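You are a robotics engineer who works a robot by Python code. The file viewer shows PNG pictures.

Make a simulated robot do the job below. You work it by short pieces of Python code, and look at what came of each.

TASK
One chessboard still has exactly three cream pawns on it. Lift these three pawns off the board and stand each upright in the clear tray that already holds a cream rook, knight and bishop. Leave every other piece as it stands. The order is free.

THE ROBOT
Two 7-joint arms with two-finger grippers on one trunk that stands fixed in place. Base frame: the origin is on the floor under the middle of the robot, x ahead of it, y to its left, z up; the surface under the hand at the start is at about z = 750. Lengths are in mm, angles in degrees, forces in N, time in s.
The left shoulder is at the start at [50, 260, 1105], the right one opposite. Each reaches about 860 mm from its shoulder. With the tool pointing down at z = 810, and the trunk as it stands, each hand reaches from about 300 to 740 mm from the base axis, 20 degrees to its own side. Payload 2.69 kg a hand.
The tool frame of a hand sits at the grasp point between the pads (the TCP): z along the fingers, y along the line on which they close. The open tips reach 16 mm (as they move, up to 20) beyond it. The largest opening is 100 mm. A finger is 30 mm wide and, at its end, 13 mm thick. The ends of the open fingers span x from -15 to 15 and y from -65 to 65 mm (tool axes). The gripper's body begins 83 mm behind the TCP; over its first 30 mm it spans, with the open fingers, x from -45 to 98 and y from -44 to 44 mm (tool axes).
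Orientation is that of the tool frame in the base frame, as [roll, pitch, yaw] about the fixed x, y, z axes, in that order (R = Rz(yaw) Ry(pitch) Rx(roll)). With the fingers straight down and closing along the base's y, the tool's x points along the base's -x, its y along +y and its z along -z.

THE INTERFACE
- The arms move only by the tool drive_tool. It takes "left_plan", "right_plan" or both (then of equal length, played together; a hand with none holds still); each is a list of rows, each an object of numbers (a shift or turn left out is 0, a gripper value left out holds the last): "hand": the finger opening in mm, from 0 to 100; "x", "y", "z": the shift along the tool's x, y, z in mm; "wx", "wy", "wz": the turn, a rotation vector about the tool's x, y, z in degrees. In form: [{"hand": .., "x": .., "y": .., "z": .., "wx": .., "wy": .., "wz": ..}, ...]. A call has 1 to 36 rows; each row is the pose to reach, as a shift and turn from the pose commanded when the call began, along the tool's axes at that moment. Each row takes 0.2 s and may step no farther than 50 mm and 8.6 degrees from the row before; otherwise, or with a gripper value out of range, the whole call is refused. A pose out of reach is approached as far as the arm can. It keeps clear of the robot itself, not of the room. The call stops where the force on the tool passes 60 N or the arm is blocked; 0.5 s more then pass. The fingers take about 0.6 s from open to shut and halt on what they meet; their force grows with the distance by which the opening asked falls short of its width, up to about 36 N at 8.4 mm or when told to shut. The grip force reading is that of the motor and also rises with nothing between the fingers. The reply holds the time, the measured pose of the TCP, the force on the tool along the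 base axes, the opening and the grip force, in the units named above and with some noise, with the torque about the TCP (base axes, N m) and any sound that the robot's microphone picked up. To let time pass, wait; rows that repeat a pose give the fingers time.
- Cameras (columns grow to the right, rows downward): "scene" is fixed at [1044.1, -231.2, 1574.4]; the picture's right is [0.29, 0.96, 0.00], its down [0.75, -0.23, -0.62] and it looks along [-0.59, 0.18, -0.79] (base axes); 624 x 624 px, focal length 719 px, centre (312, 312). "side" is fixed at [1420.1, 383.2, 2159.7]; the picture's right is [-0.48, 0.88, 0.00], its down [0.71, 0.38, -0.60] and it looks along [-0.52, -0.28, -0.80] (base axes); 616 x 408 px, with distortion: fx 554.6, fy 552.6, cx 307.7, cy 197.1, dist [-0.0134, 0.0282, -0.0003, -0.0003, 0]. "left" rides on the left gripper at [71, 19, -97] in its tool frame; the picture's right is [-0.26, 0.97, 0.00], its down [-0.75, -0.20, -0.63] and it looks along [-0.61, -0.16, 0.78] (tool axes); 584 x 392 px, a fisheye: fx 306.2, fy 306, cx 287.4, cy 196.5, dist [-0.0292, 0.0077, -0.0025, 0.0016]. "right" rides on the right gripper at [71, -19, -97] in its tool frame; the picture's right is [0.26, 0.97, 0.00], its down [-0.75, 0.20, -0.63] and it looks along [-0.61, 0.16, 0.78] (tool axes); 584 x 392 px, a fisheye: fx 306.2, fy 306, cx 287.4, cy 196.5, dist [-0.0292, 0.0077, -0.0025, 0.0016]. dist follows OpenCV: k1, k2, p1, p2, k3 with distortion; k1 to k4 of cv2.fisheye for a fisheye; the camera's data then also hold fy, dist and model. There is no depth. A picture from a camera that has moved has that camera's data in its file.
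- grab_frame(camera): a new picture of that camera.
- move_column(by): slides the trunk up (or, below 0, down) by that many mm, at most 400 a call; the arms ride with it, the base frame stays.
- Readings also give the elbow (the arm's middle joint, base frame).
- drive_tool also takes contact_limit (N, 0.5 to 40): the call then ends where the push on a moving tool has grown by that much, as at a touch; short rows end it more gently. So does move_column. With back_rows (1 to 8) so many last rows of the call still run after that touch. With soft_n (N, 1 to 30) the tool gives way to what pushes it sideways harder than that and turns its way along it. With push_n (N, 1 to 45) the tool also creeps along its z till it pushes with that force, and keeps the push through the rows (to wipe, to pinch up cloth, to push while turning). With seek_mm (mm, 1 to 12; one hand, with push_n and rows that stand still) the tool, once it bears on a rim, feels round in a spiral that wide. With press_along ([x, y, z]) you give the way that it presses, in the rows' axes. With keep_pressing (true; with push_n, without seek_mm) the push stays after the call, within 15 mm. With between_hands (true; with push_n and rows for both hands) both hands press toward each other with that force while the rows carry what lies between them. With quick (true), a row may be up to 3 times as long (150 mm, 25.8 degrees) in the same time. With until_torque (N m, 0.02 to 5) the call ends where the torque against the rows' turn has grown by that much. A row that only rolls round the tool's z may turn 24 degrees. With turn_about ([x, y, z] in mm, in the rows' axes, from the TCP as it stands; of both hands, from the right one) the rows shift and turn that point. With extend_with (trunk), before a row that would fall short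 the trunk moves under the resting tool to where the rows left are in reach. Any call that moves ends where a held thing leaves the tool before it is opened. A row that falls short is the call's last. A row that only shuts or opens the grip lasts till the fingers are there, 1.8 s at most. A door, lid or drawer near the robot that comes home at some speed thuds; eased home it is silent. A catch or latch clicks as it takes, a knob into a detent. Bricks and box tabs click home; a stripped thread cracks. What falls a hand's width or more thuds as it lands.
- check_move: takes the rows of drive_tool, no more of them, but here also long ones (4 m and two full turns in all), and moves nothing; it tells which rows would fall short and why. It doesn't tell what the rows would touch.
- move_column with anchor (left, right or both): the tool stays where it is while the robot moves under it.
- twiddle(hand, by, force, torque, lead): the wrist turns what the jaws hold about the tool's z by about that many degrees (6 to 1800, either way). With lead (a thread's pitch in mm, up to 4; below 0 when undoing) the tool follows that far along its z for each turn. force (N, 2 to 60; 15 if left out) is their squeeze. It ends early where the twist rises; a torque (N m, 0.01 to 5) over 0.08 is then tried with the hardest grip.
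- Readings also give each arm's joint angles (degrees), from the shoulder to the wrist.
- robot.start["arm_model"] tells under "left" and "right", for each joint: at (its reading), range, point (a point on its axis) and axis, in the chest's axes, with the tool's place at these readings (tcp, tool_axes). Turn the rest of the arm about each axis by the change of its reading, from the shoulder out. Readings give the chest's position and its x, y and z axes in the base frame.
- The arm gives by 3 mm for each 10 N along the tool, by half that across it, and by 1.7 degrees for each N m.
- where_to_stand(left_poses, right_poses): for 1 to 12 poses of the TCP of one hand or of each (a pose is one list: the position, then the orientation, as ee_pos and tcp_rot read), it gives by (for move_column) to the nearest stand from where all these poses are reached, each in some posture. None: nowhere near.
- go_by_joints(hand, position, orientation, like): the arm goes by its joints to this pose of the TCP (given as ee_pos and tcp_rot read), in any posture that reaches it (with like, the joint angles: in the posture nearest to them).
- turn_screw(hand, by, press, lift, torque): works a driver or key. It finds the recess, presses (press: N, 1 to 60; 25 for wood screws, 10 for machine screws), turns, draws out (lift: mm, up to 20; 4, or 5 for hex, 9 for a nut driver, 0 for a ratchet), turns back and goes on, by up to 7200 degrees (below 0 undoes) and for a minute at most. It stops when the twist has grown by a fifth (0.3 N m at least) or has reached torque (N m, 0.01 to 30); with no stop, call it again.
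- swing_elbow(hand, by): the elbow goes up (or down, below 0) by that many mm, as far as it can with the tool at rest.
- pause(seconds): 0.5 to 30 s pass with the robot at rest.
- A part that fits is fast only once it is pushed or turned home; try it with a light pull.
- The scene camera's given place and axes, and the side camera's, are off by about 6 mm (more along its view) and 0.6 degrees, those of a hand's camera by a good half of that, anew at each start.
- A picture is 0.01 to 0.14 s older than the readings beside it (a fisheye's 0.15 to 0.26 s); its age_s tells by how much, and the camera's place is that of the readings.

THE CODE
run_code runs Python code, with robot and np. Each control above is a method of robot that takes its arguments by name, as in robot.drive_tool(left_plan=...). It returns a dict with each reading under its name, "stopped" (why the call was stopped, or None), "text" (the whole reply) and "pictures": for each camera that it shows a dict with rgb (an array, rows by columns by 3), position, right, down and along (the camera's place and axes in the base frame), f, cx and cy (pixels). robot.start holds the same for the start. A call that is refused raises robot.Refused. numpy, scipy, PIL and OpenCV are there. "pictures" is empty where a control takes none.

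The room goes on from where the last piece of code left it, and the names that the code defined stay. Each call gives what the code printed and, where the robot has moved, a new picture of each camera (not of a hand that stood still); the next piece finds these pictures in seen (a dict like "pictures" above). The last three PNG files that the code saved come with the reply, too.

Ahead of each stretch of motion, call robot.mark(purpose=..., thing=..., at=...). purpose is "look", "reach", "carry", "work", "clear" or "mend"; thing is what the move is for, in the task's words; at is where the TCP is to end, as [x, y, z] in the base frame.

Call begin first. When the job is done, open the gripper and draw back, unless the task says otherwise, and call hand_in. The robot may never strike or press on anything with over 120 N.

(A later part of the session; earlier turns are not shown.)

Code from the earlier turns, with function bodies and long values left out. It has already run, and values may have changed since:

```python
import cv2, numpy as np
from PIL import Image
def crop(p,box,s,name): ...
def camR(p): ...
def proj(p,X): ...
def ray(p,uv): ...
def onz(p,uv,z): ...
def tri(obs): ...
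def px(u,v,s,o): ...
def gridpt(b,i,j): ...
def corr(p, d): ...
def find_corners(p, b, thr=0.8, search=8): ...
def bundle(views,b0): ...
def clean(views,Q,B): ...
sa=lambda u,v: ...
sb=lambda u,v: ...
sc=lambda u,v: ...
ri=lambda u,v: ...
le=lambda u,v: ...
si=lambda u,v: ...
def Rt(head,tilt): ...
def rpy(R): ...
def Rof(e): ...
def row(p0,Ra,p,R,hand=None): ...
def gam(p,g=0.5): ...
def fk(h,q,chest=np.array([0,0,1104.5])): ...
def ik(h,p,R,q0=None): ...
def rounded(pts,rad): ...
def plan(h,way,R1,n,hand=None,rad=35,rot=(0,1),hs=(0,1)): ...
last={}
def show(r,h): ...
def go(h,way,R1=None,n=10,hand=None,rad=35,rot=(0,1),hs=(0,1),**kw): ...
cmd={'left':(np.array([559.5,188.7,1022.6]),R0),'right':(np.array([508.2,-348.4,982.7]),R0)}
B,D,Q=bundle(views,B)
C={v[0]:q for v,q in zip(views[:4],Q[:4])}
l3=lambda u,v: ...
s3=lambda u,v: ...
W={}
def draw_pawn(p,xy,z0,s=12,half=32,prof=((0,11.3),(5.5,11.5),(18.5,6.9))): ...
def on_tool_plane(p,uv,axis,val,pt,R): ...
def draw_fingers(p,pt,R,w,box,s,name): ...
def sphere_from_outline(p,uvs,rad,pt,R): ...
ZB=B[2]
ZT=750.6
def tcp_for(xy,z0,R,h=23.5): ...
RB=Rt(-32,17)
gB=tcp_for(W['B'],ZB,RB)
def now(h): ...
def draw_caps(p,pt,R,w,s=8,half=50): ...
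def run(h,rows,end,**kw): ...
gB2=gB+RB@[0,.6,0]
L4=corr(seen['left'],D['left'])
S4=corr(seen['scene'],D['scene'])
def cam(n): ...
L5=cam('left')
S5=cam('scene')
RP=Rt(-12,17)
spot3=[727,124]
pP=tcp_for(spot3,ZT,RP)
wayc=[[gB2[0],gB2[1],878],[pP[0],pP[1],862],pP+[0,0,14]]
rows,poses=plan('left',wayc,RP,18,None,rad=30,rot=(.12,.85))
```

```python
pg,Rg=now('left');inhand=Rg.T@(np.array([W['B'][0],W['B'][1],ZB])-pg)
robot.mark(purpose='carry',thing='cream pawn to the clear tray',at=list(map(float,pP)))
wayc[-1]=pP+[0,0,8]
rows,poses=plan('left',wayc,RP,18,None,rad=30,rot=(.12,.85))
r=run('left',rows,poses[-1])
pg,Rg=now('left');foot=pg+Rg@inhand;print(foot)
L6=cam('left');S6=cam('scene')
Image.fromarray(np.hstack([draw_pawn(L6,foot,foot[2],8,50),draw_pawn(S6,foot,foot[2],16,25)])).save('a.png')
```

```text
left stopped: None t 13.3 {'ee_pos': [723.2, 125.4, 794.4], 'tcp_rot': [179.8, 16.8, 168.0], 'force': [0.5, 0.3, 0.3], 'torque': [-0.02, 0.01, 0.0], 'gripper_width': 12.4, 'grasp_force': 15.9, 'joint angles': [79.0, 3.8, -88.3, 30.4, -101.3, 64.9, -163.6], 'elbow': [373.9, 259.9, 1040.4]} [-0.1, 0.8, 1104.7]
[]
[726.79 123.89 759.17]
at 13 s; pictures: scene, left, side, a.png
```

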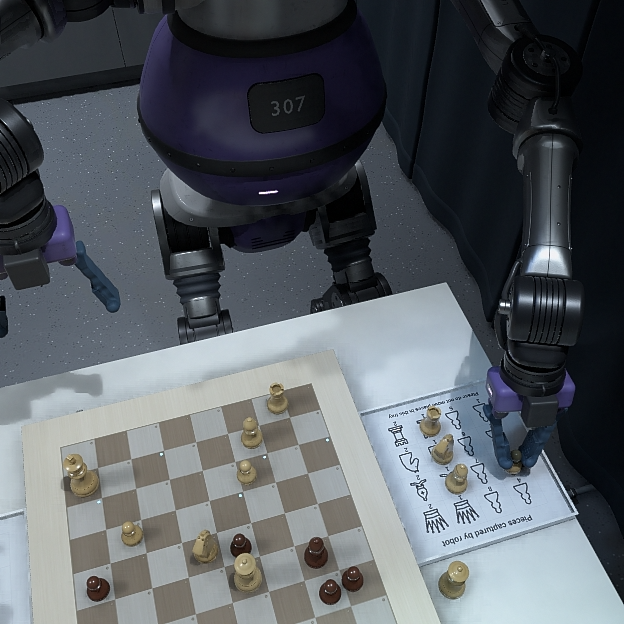

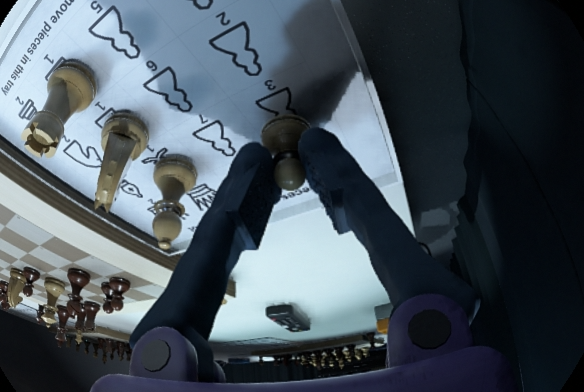

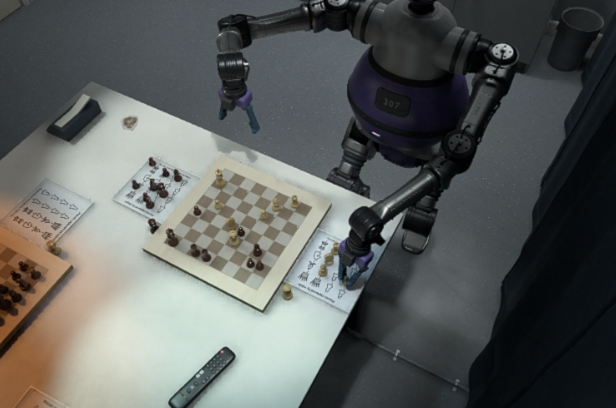

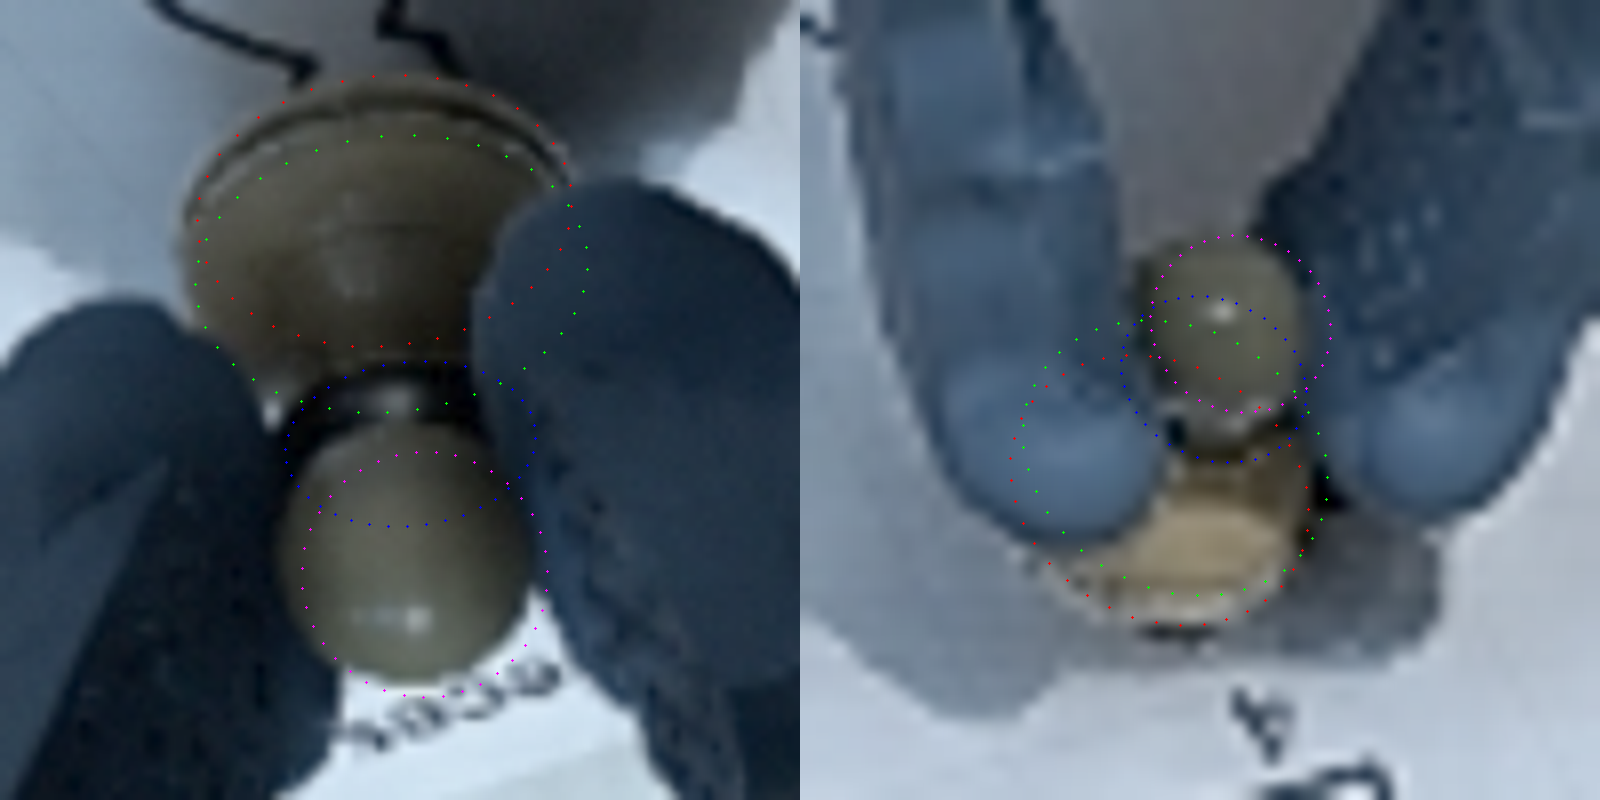

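```python
def lower(h,ds,lim=2.0):
    p0,Ra=cmd[h];rows=[row(p0,Ra,p0-[0,0,d],Ra) for d in ds]
    return run(h,rows,(p0-[0,0,ds[-1]],Ra),contact_limit=lim)
r=lower('left',[2.5,4.5,6,7,8,9,10,11])
pg,Rg=now('left');foot=pg+Rg@inhand;print(foot)
L6=cam('left');S6=cam('scene')
Image.fromarray(np.hstack([draw_pawn(L6,foot,foot[2],8,50),draw_pawn(S6,foot,foot[2],16,25)])).save('a.png')
```

```text
left stopped: stopped in row 6 (left hand): the force on the tool changed by as much as was asked; the commanded pose now lies on the row's line, as far along as the tool got t 14.9 {'ee_pos': [724.2, 124.1, 788.5], 'tcp_rot': [179.8, 16.8, 168.0], 'force': [-0.2, -0.4, 0.5], 'torque': [-0.04, -0.03, -0.01], 'gripper_width': 12.4, 'grasp_force': 16.1, 'joint angles': [78.4, 3.1, -88.4, 29.0, -101.3, 64.2, -164.1], 'elbow': [372.0, 259.6, 1039.3]} [-0.1, 0.8, 1104.6]
[]
[727.79 122.59 753.27]
at 15 s; pictures: scene, left, side, a.png
```

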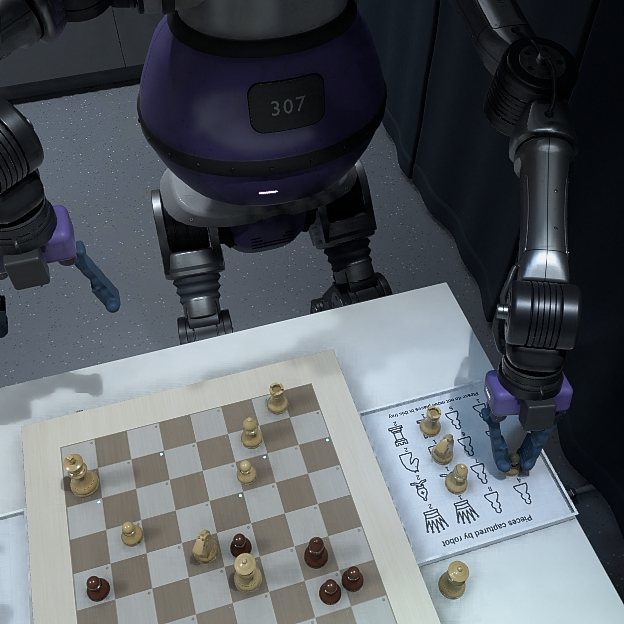

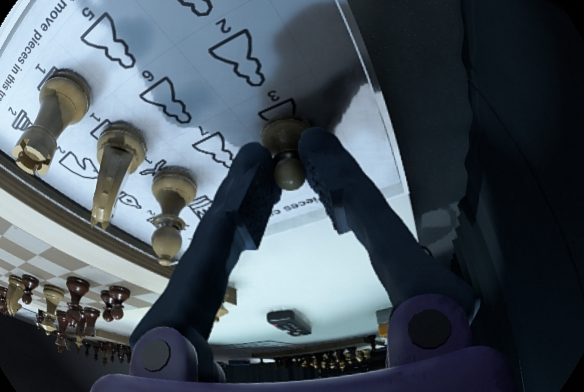

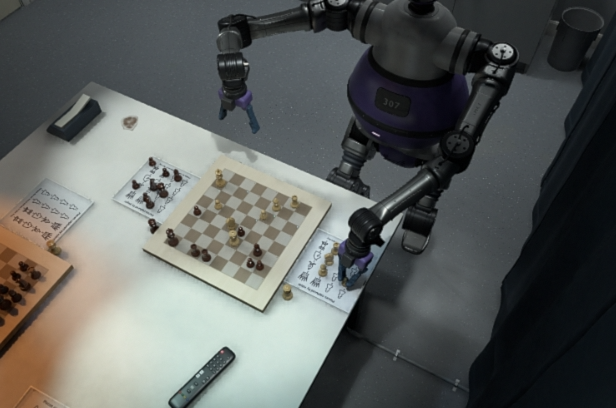

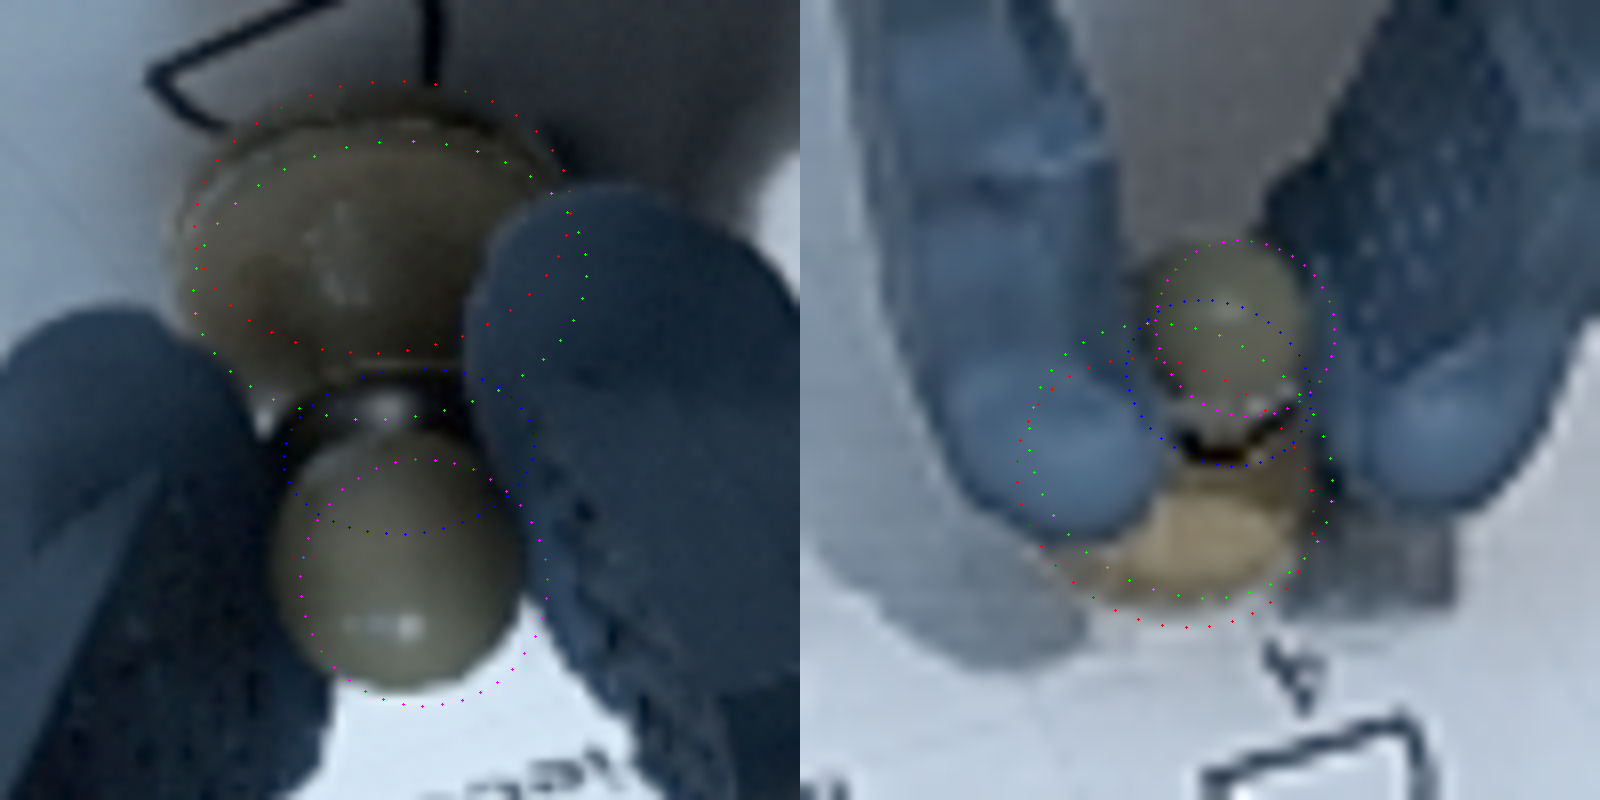

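```python
for uv in [(410,175),(450,240),(490,320),(560,440),(615,520)]: print(onz(C['scene'],uv,0))
for uv in [(470,400),(500,300),(540,220),(580,140)]: print(onz(C['side'],uv,0))
RA=Rt(-17,33);gA=tcp_for(W['A'],ZB,RA);RA2=Rt(27,33);ZT=753;pA=tcp_for([680,122],ZT,RA2)
park=np.array([600,300,920.]);Rpark=Rt(-5,12)
Lp=[(cmd['left'][0]+[0,0,50],cmd['left'][1])]+[(park,Rpark)]*6
Rp=[(gA+[-30,-30,120],RA),(gA+[0,0,32],RA),(gA,RA),(gA+[0,0,70],RA),(pA+[0,0,75],RA2),(pA,RA2),(pA+[0,0,50],RA2)]
print(robot.check_move(left_plan=[row(*cmd['left'],*a) for a in Lp],right_plan=[row(*cmd['right'],*a) for a in Rp])['text'])
q,e=ik('left',park,Rpark,r['left_joint angles']);print(q,e,fk('left',q)[2][3])
print(gA,pA)
Image.fromarray(np.hstack([draw_pawn(S6,W['A'],ZB,16,25),draw_pawn(S6,W['C'],ZB,16,25)])).save('a.png')
```

```text
[-598.01  605.77    0.  ]
[-289.26  612.43    0.  ]
[ 23.68 594.96   0.  ]
[410.07 597.15   0.  ]
[627.25 616.44   0.  ]
[573.2  622.15   0.  ]
[110.57 597.3    0.  ]
[-381.81  639.05    0.  ]
[-988.11  690.53    0.  ]
every row is in reach
[  89.09   46.13  -85.89   84.06  -97.51   83.29 -146.93] 0.0028206445871704565 [ 293.05  484.09 1102.1 ]
[ 645.86 -190.2   805.66] [674.18 119.03 786.56]
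at 15 s; pictures: scene, side, a.png
```

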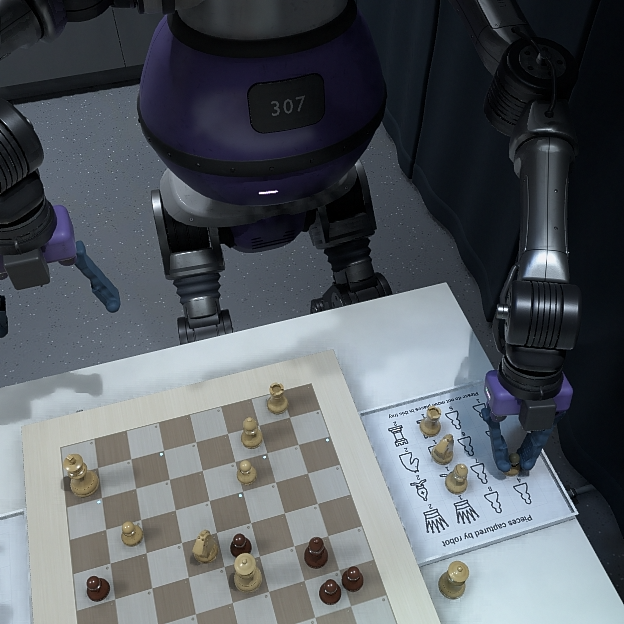

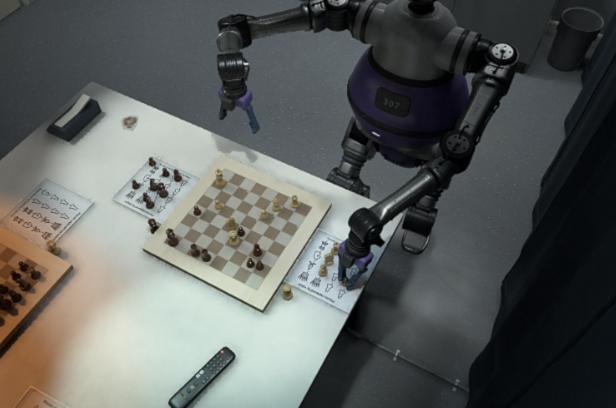

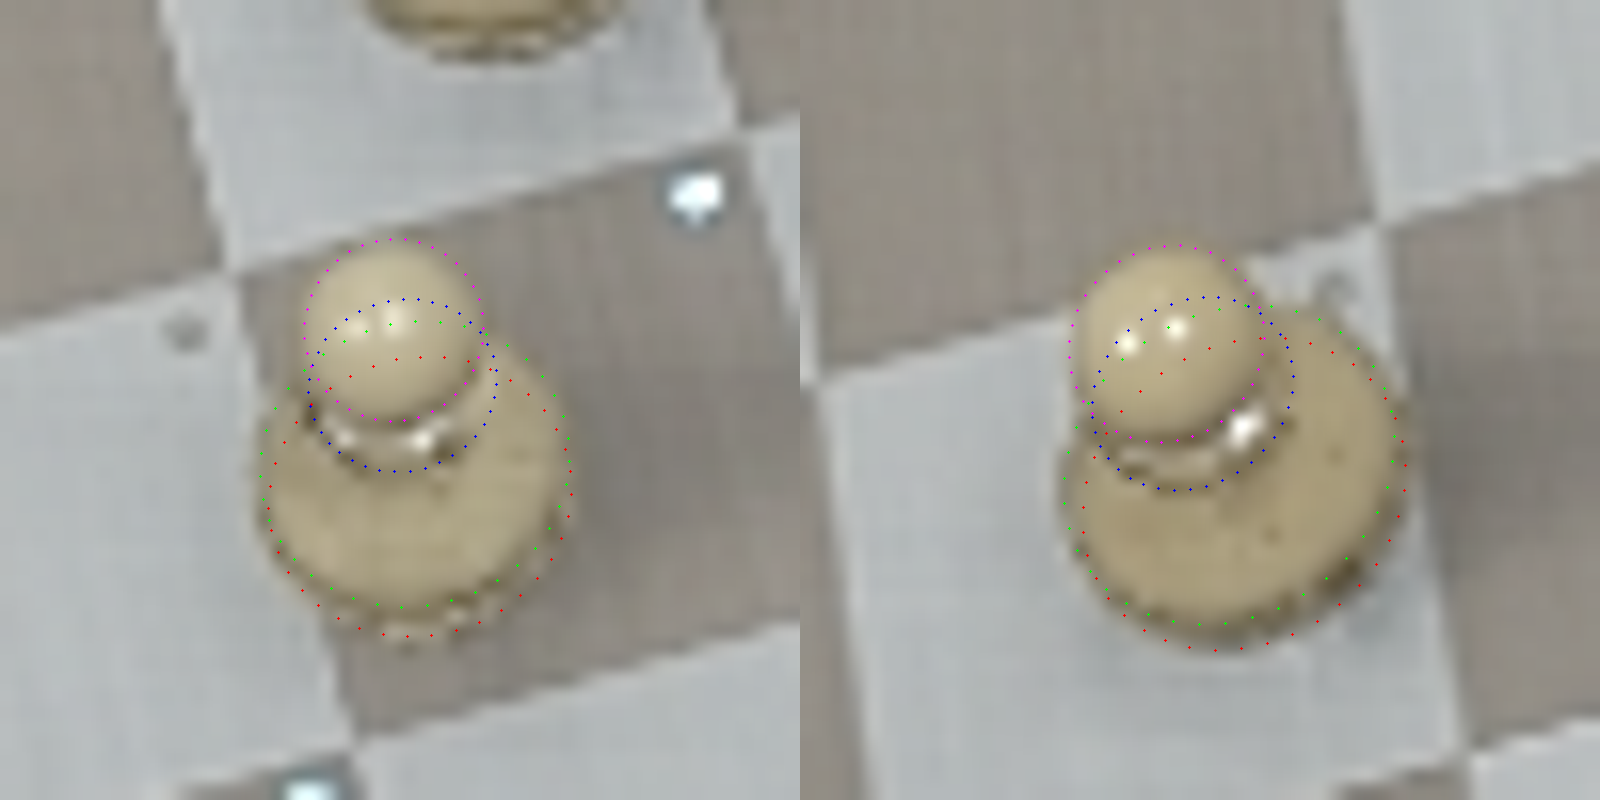

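```python
park=np.array([635,285,920.])
robot.mark(purpose='clear',thing='cream pawn in the clear tray',at=list(map(float,park)))
p0=cmd['left'][0]
rows,poses=plan('left',[p0+[0,0,80],park],Rpark,11,(32,70),rad=35,rot=(.25,1),hs=(.25,1))
rows=[dict(hand=15.),dict(hand=22.),dict(hand=32.)]+rows
r=run('left',rows,poses[-1])
S7=cam('scene');crop(S7,(400,370,600,540),5,'a.png')
```

```text
left stopped: None t 18.2 {'ee_pos': [634.1, 285.5, 918.1], 'tcp_rot': [-179.7, 12.3, 174.7], 'force': [-0.2, 0.1, 0.0], 'torque': [0.02, 0.01, -0.03], 'gripper_width': 68.5, 'grasp_force': 0.0, 'joint angles': [89.3, 39.8, -86.4, 74.6, -97.2, 82.0, -150.3], 'elbow': [315.2, 456.8, 1101.7]} [-0.1, 0.8, 1104.6]
[]
at 18 s; pictures: scene, left, side, a.png
```

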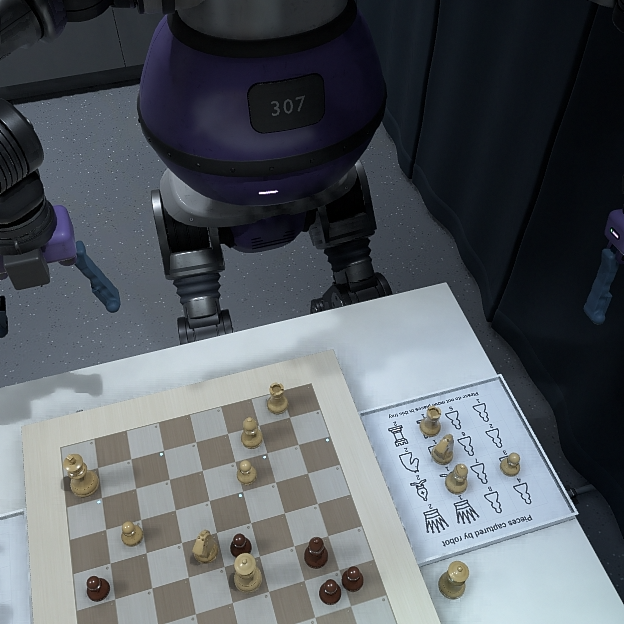

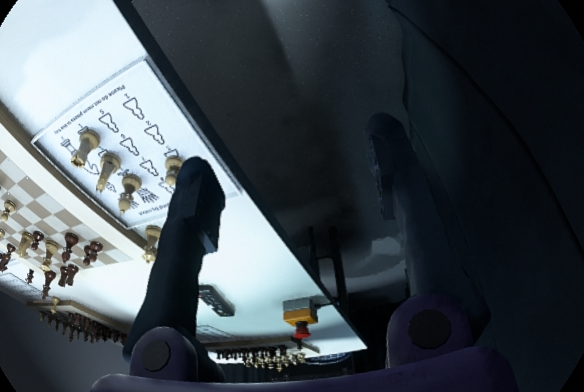

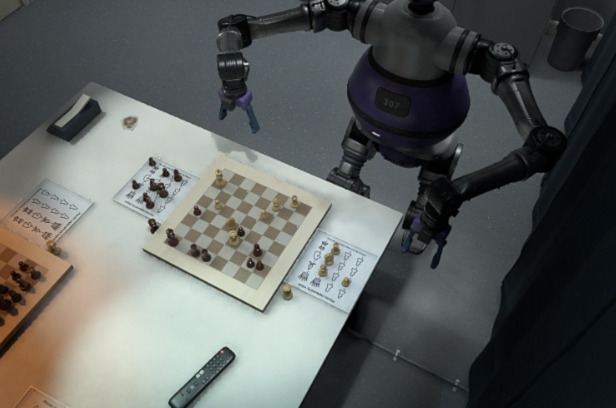

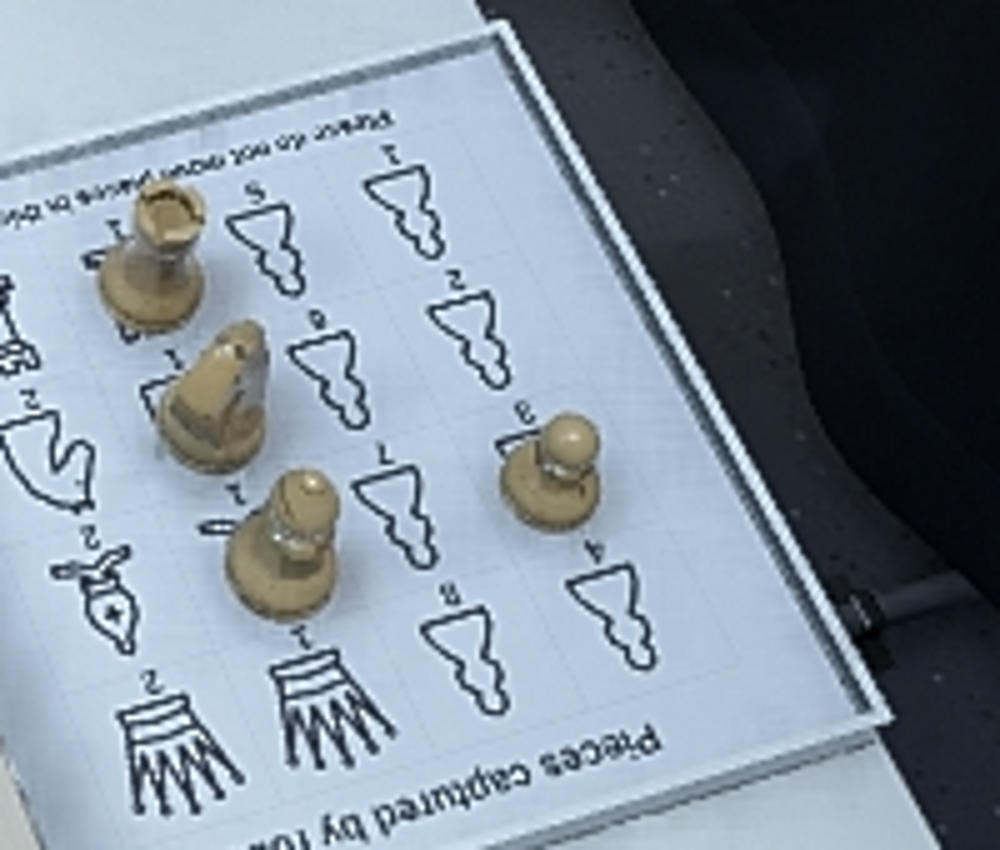

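```python
robot.mark(purpose='reach',thing='cream pawn beside the bishop',at=list(map(float,gA)))
rows,poses=plan('right',[gA+[0,0,95],gA+[0,0,33]],RA,13,(100,28),rad=30,rot=(0,.92),hs=(0,.85))
r=run('right',rows,poses[-1])
R8=cam('right');S8=cam('scene')
Image.fromarray(np.hstack([draw_pawn(R8,W['A'],ZB,8,50),draw_pawn(S8,W['A'],ZB,16,25)])).save('a.png')
w=r['right_gripper_width']
Image.fromarray(np.hstack([draw_caps(R8,*now('right'),w,4,100),draw_caps(S8,*now('right'),w,10,40)])).save('b.png')
print(cmd['right'][0])
```

```text
right stopped: None t 21.0 {'ee_pos': [647.3, -190.1, 839.3], 'tcp_rot': [179.9, 33.0, 162.9], 'force': [-1.5, 0.8, -0.5], 'torque': [0.01, 0.0, -0.01], 'gripper_width': 27.8, 'grasp_force': 0.1, 'joint angles': [71.8, 29.1, -79.1, 84.1, -137.3, 79.6, -106.6], 'elbow': [334.5, -404.5, 1014.3]} [-0.1, 0.7, 1105.0]
[]
[ 645.86 -190.2   838.66]
at 21 s; pictures: scene, right, side, a.png, b.png
```

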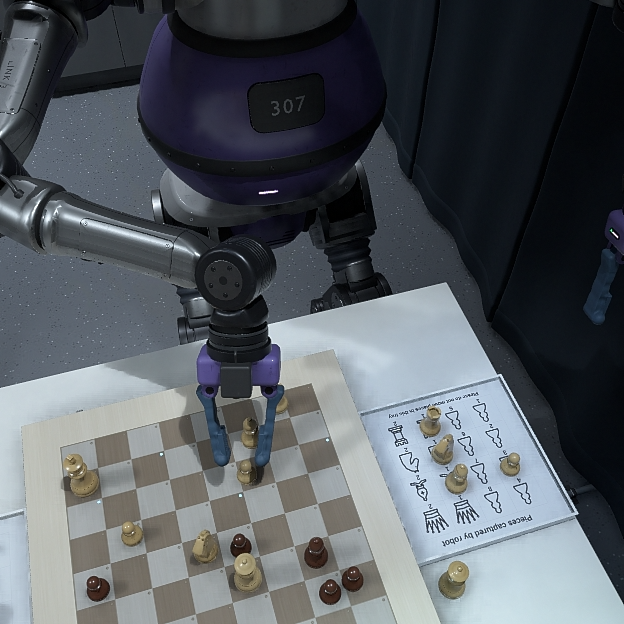

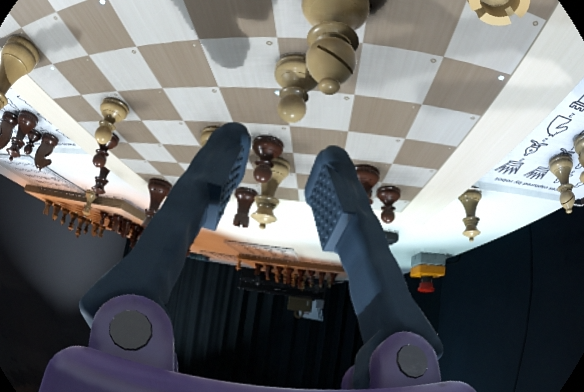

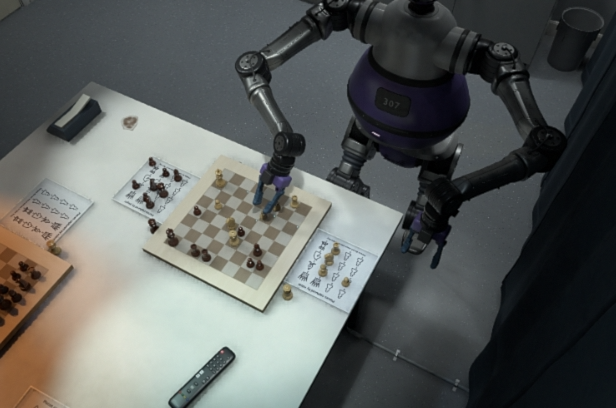

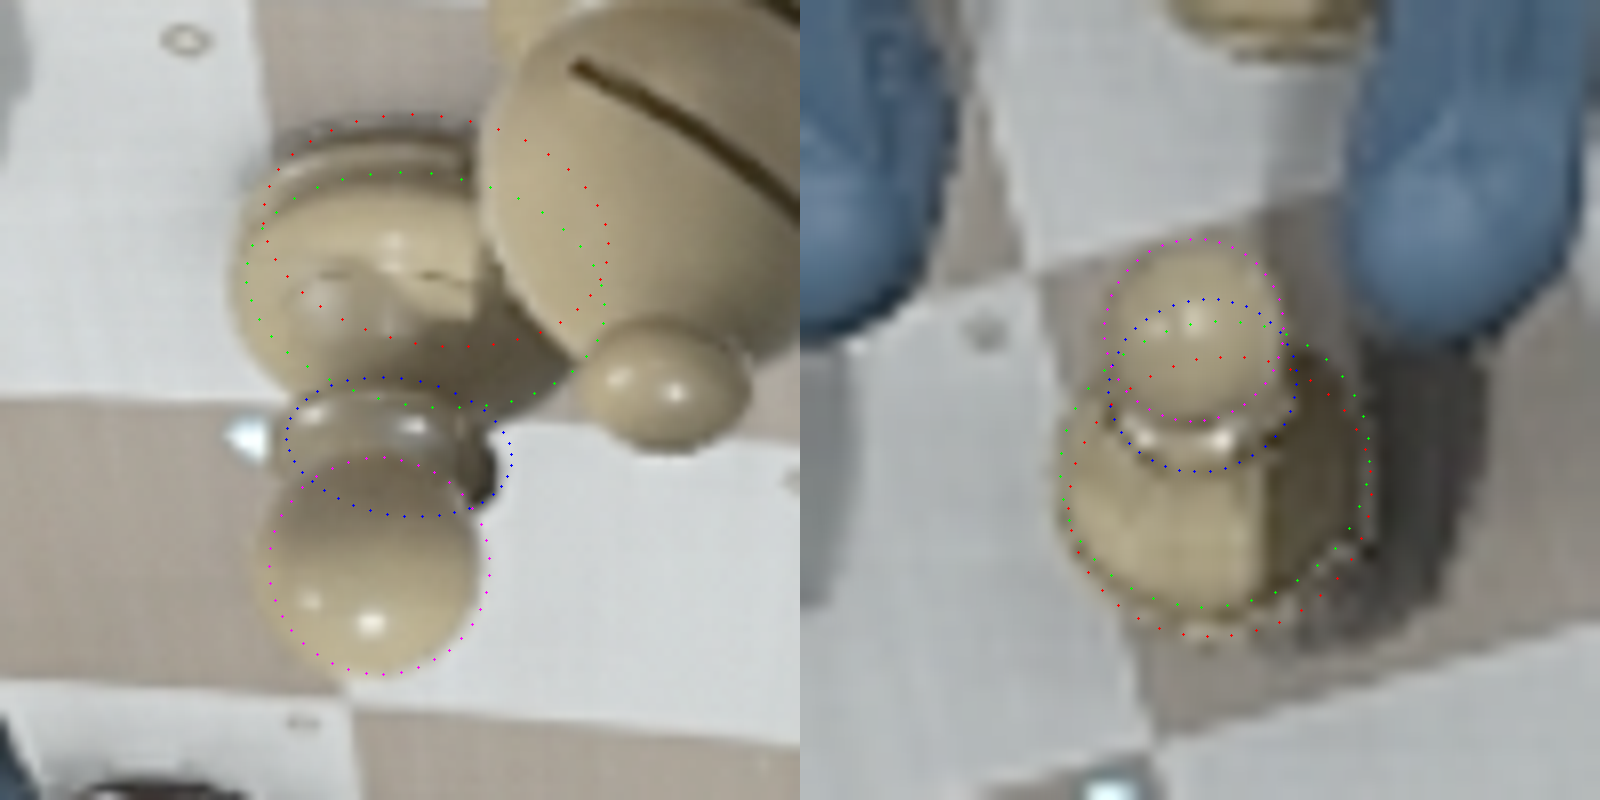

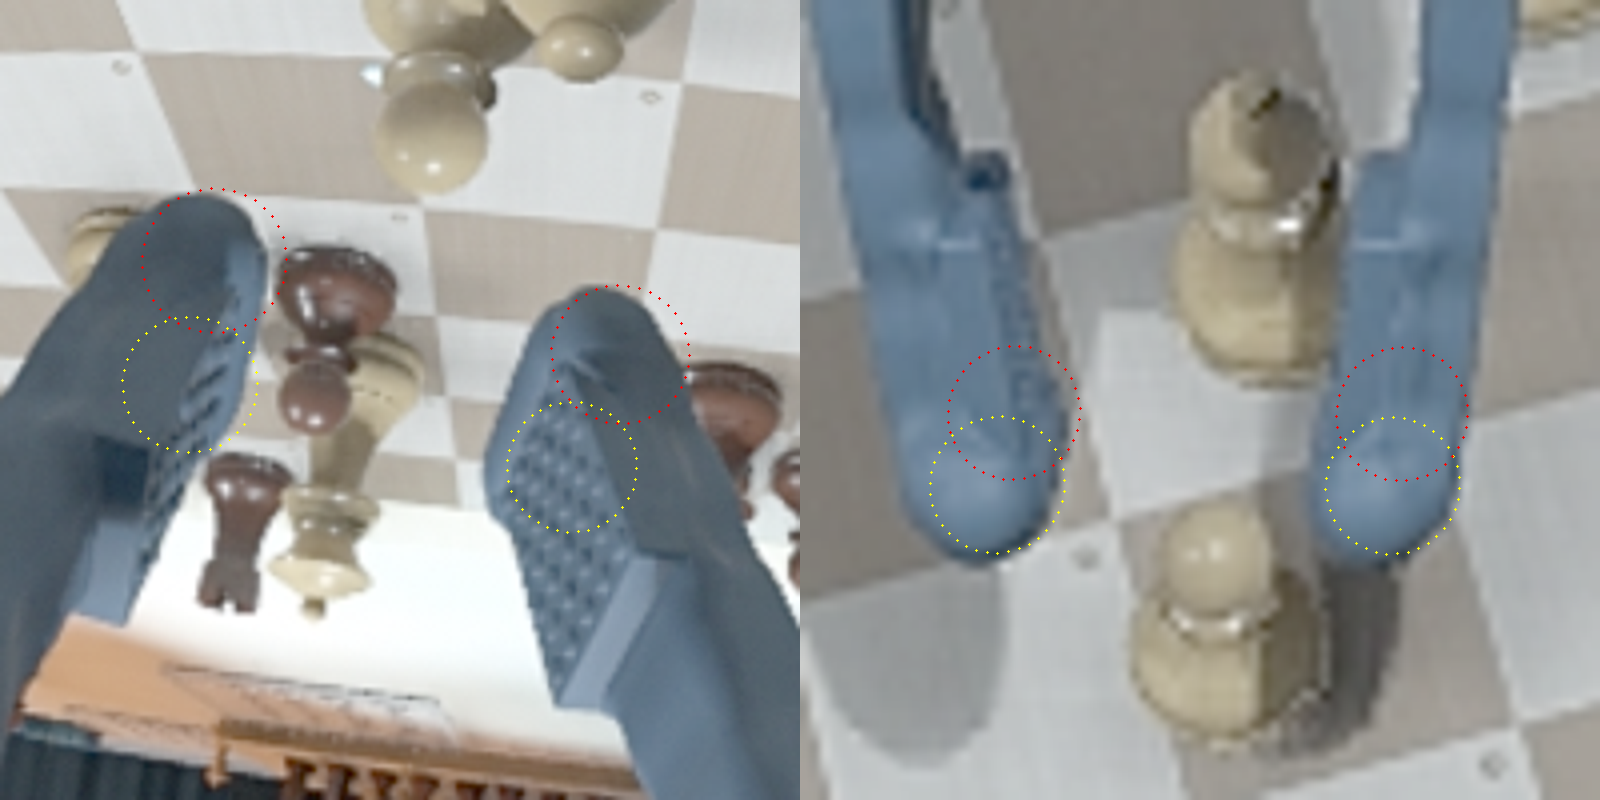

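```python
gA2=gA+RA@[0,.7,0]+np.array([-1.0,.3,-.3])
rows,poses=plan('right',[gA2],RA,5,(28,28))
rows+=[dict(rows[-1],hand=20.),dict(rows[-1],hand=14.),dict(rows[-1],hand=7.5)]
r=run('right',rows,poses[-1])
R9=cam('right');S9=cam('scene')
Image.fromarray(np.hstack([draw_pawn(R9,W['A'],ZB,8,50),draw_pawn(S9,W['A'],ZB,16,25)])).save('a.png')
pg,Rg=now('right');inhand=Rg.T@(np.array([W['A'][0],W['A'][1],ZB])-pg)
wayc=[[gA2[0],gA2[1],872],[pA[0],pA[1],862],pA+[0,0,8]]
rowsc,posesc=plan('right',wayc,RA2,18,None,rad=30,rot=(.14,.85))
print(robot.check_move(right_plan=rowsc+[row(*cmd['right'],pA-[0,0,3],RA2)])['text'])
```

```text
right stopped: None t 23.2 {'ee_pos': [644.9, -188.7, 806.5], 'tcp_rot': [179.9, 33.0, 162.9], 'force': [0.8, 0.2, 1.2], 'mean force': [-0.35, -0.01, -0.18], 'torque': [-0.02, -0.01, -0.01], 'gripper_width': 12.9, 'grasp_force': 14.8, 'joint angles': [69.2, 28.5, -80.7, 82.5, -139.6, 76.4, -105.2], 'elbow': [332.1, -397.0, 1002.8]} [-0.2, 0.8, 1105.0]
[]
every row is in reach
at 23 s; pictures: scene, right, side, a.png
```

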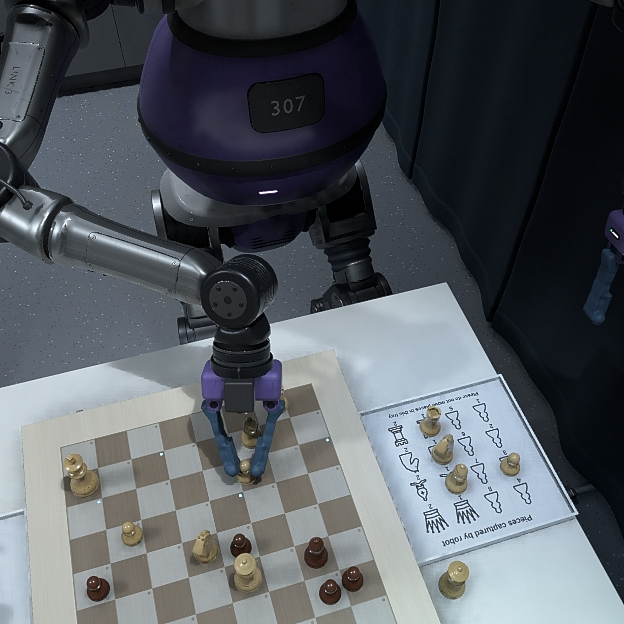

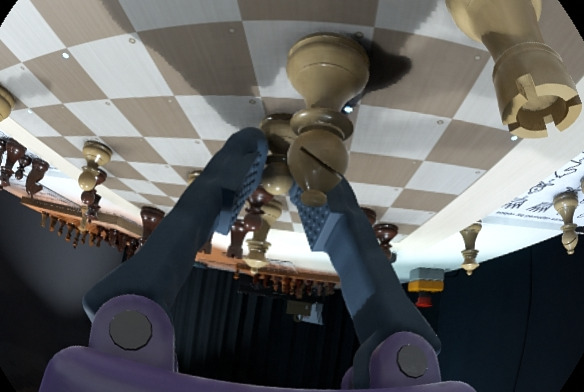

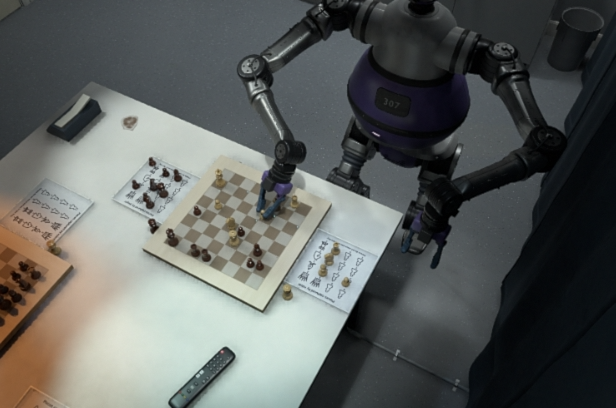

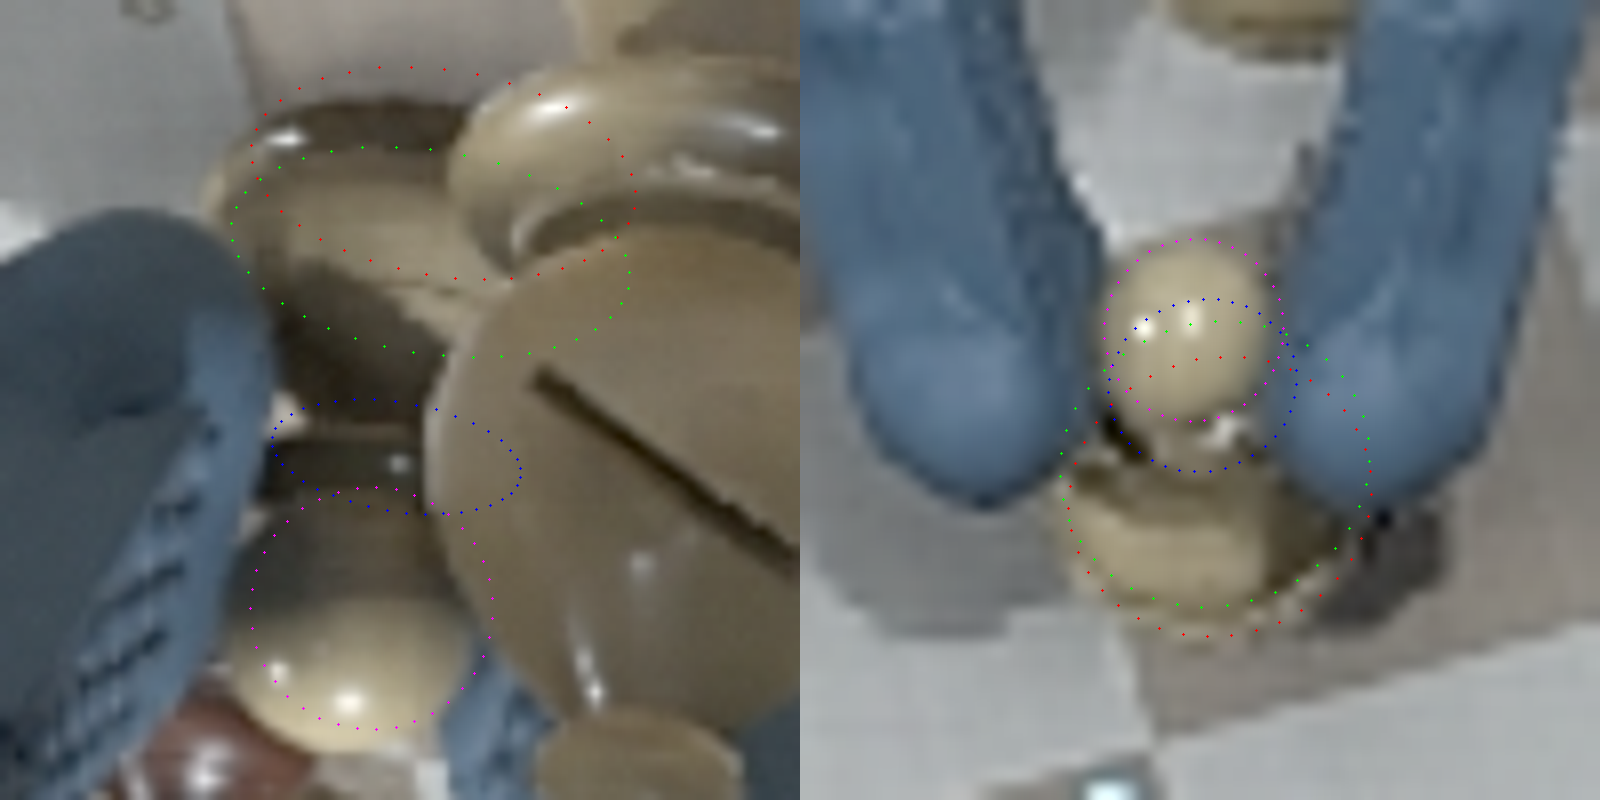

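```python
robot.mark(purpose='carry',thing='cream pawn to the clear tray',at=list(map(float,pA)))
r=run('right',rowsc,posesc[-1])
pg,Rg=now('right');foot=pg+Rg@inhand;print(foot,cmd['right'][0])
R10=cam('right');S10=cam('scene');L10=cam('left')
Image.fromarray(np.hstack([draw_pawn(R10,foot,foot[2],8,50),draw_pawn(S10,foot,foot[2],10,40)])).save('a.png')
Image.fromarray(draw_pawn(L10,foot,foot[2],9,50)).save('b.png')
```

```text
right stopped: None t 27.1 {'ee_pos': [674.5, 119.1, 794.7], 'tcp_rot': [-179.9, 33.0, -152.9], 'force': [0.1, -0.2, 0.4], 'torque': [0.0, -0.01, 0.01], 'gripper_width': 12.9, 'grasp_force': 16.0, 'joint angles': [72.6, -15.1, -81.5, 33.1, -124.4, 52.8, -153.3], 'elbow': [351.3, -156.5, 1011.3]} [0.2, -0.4, 1104.4]
[]
[682.1  121.58 760.3 ] [674.18 119.03 794.56]
at 27 s; pictures: scene, right, side, a.png, b.png
```

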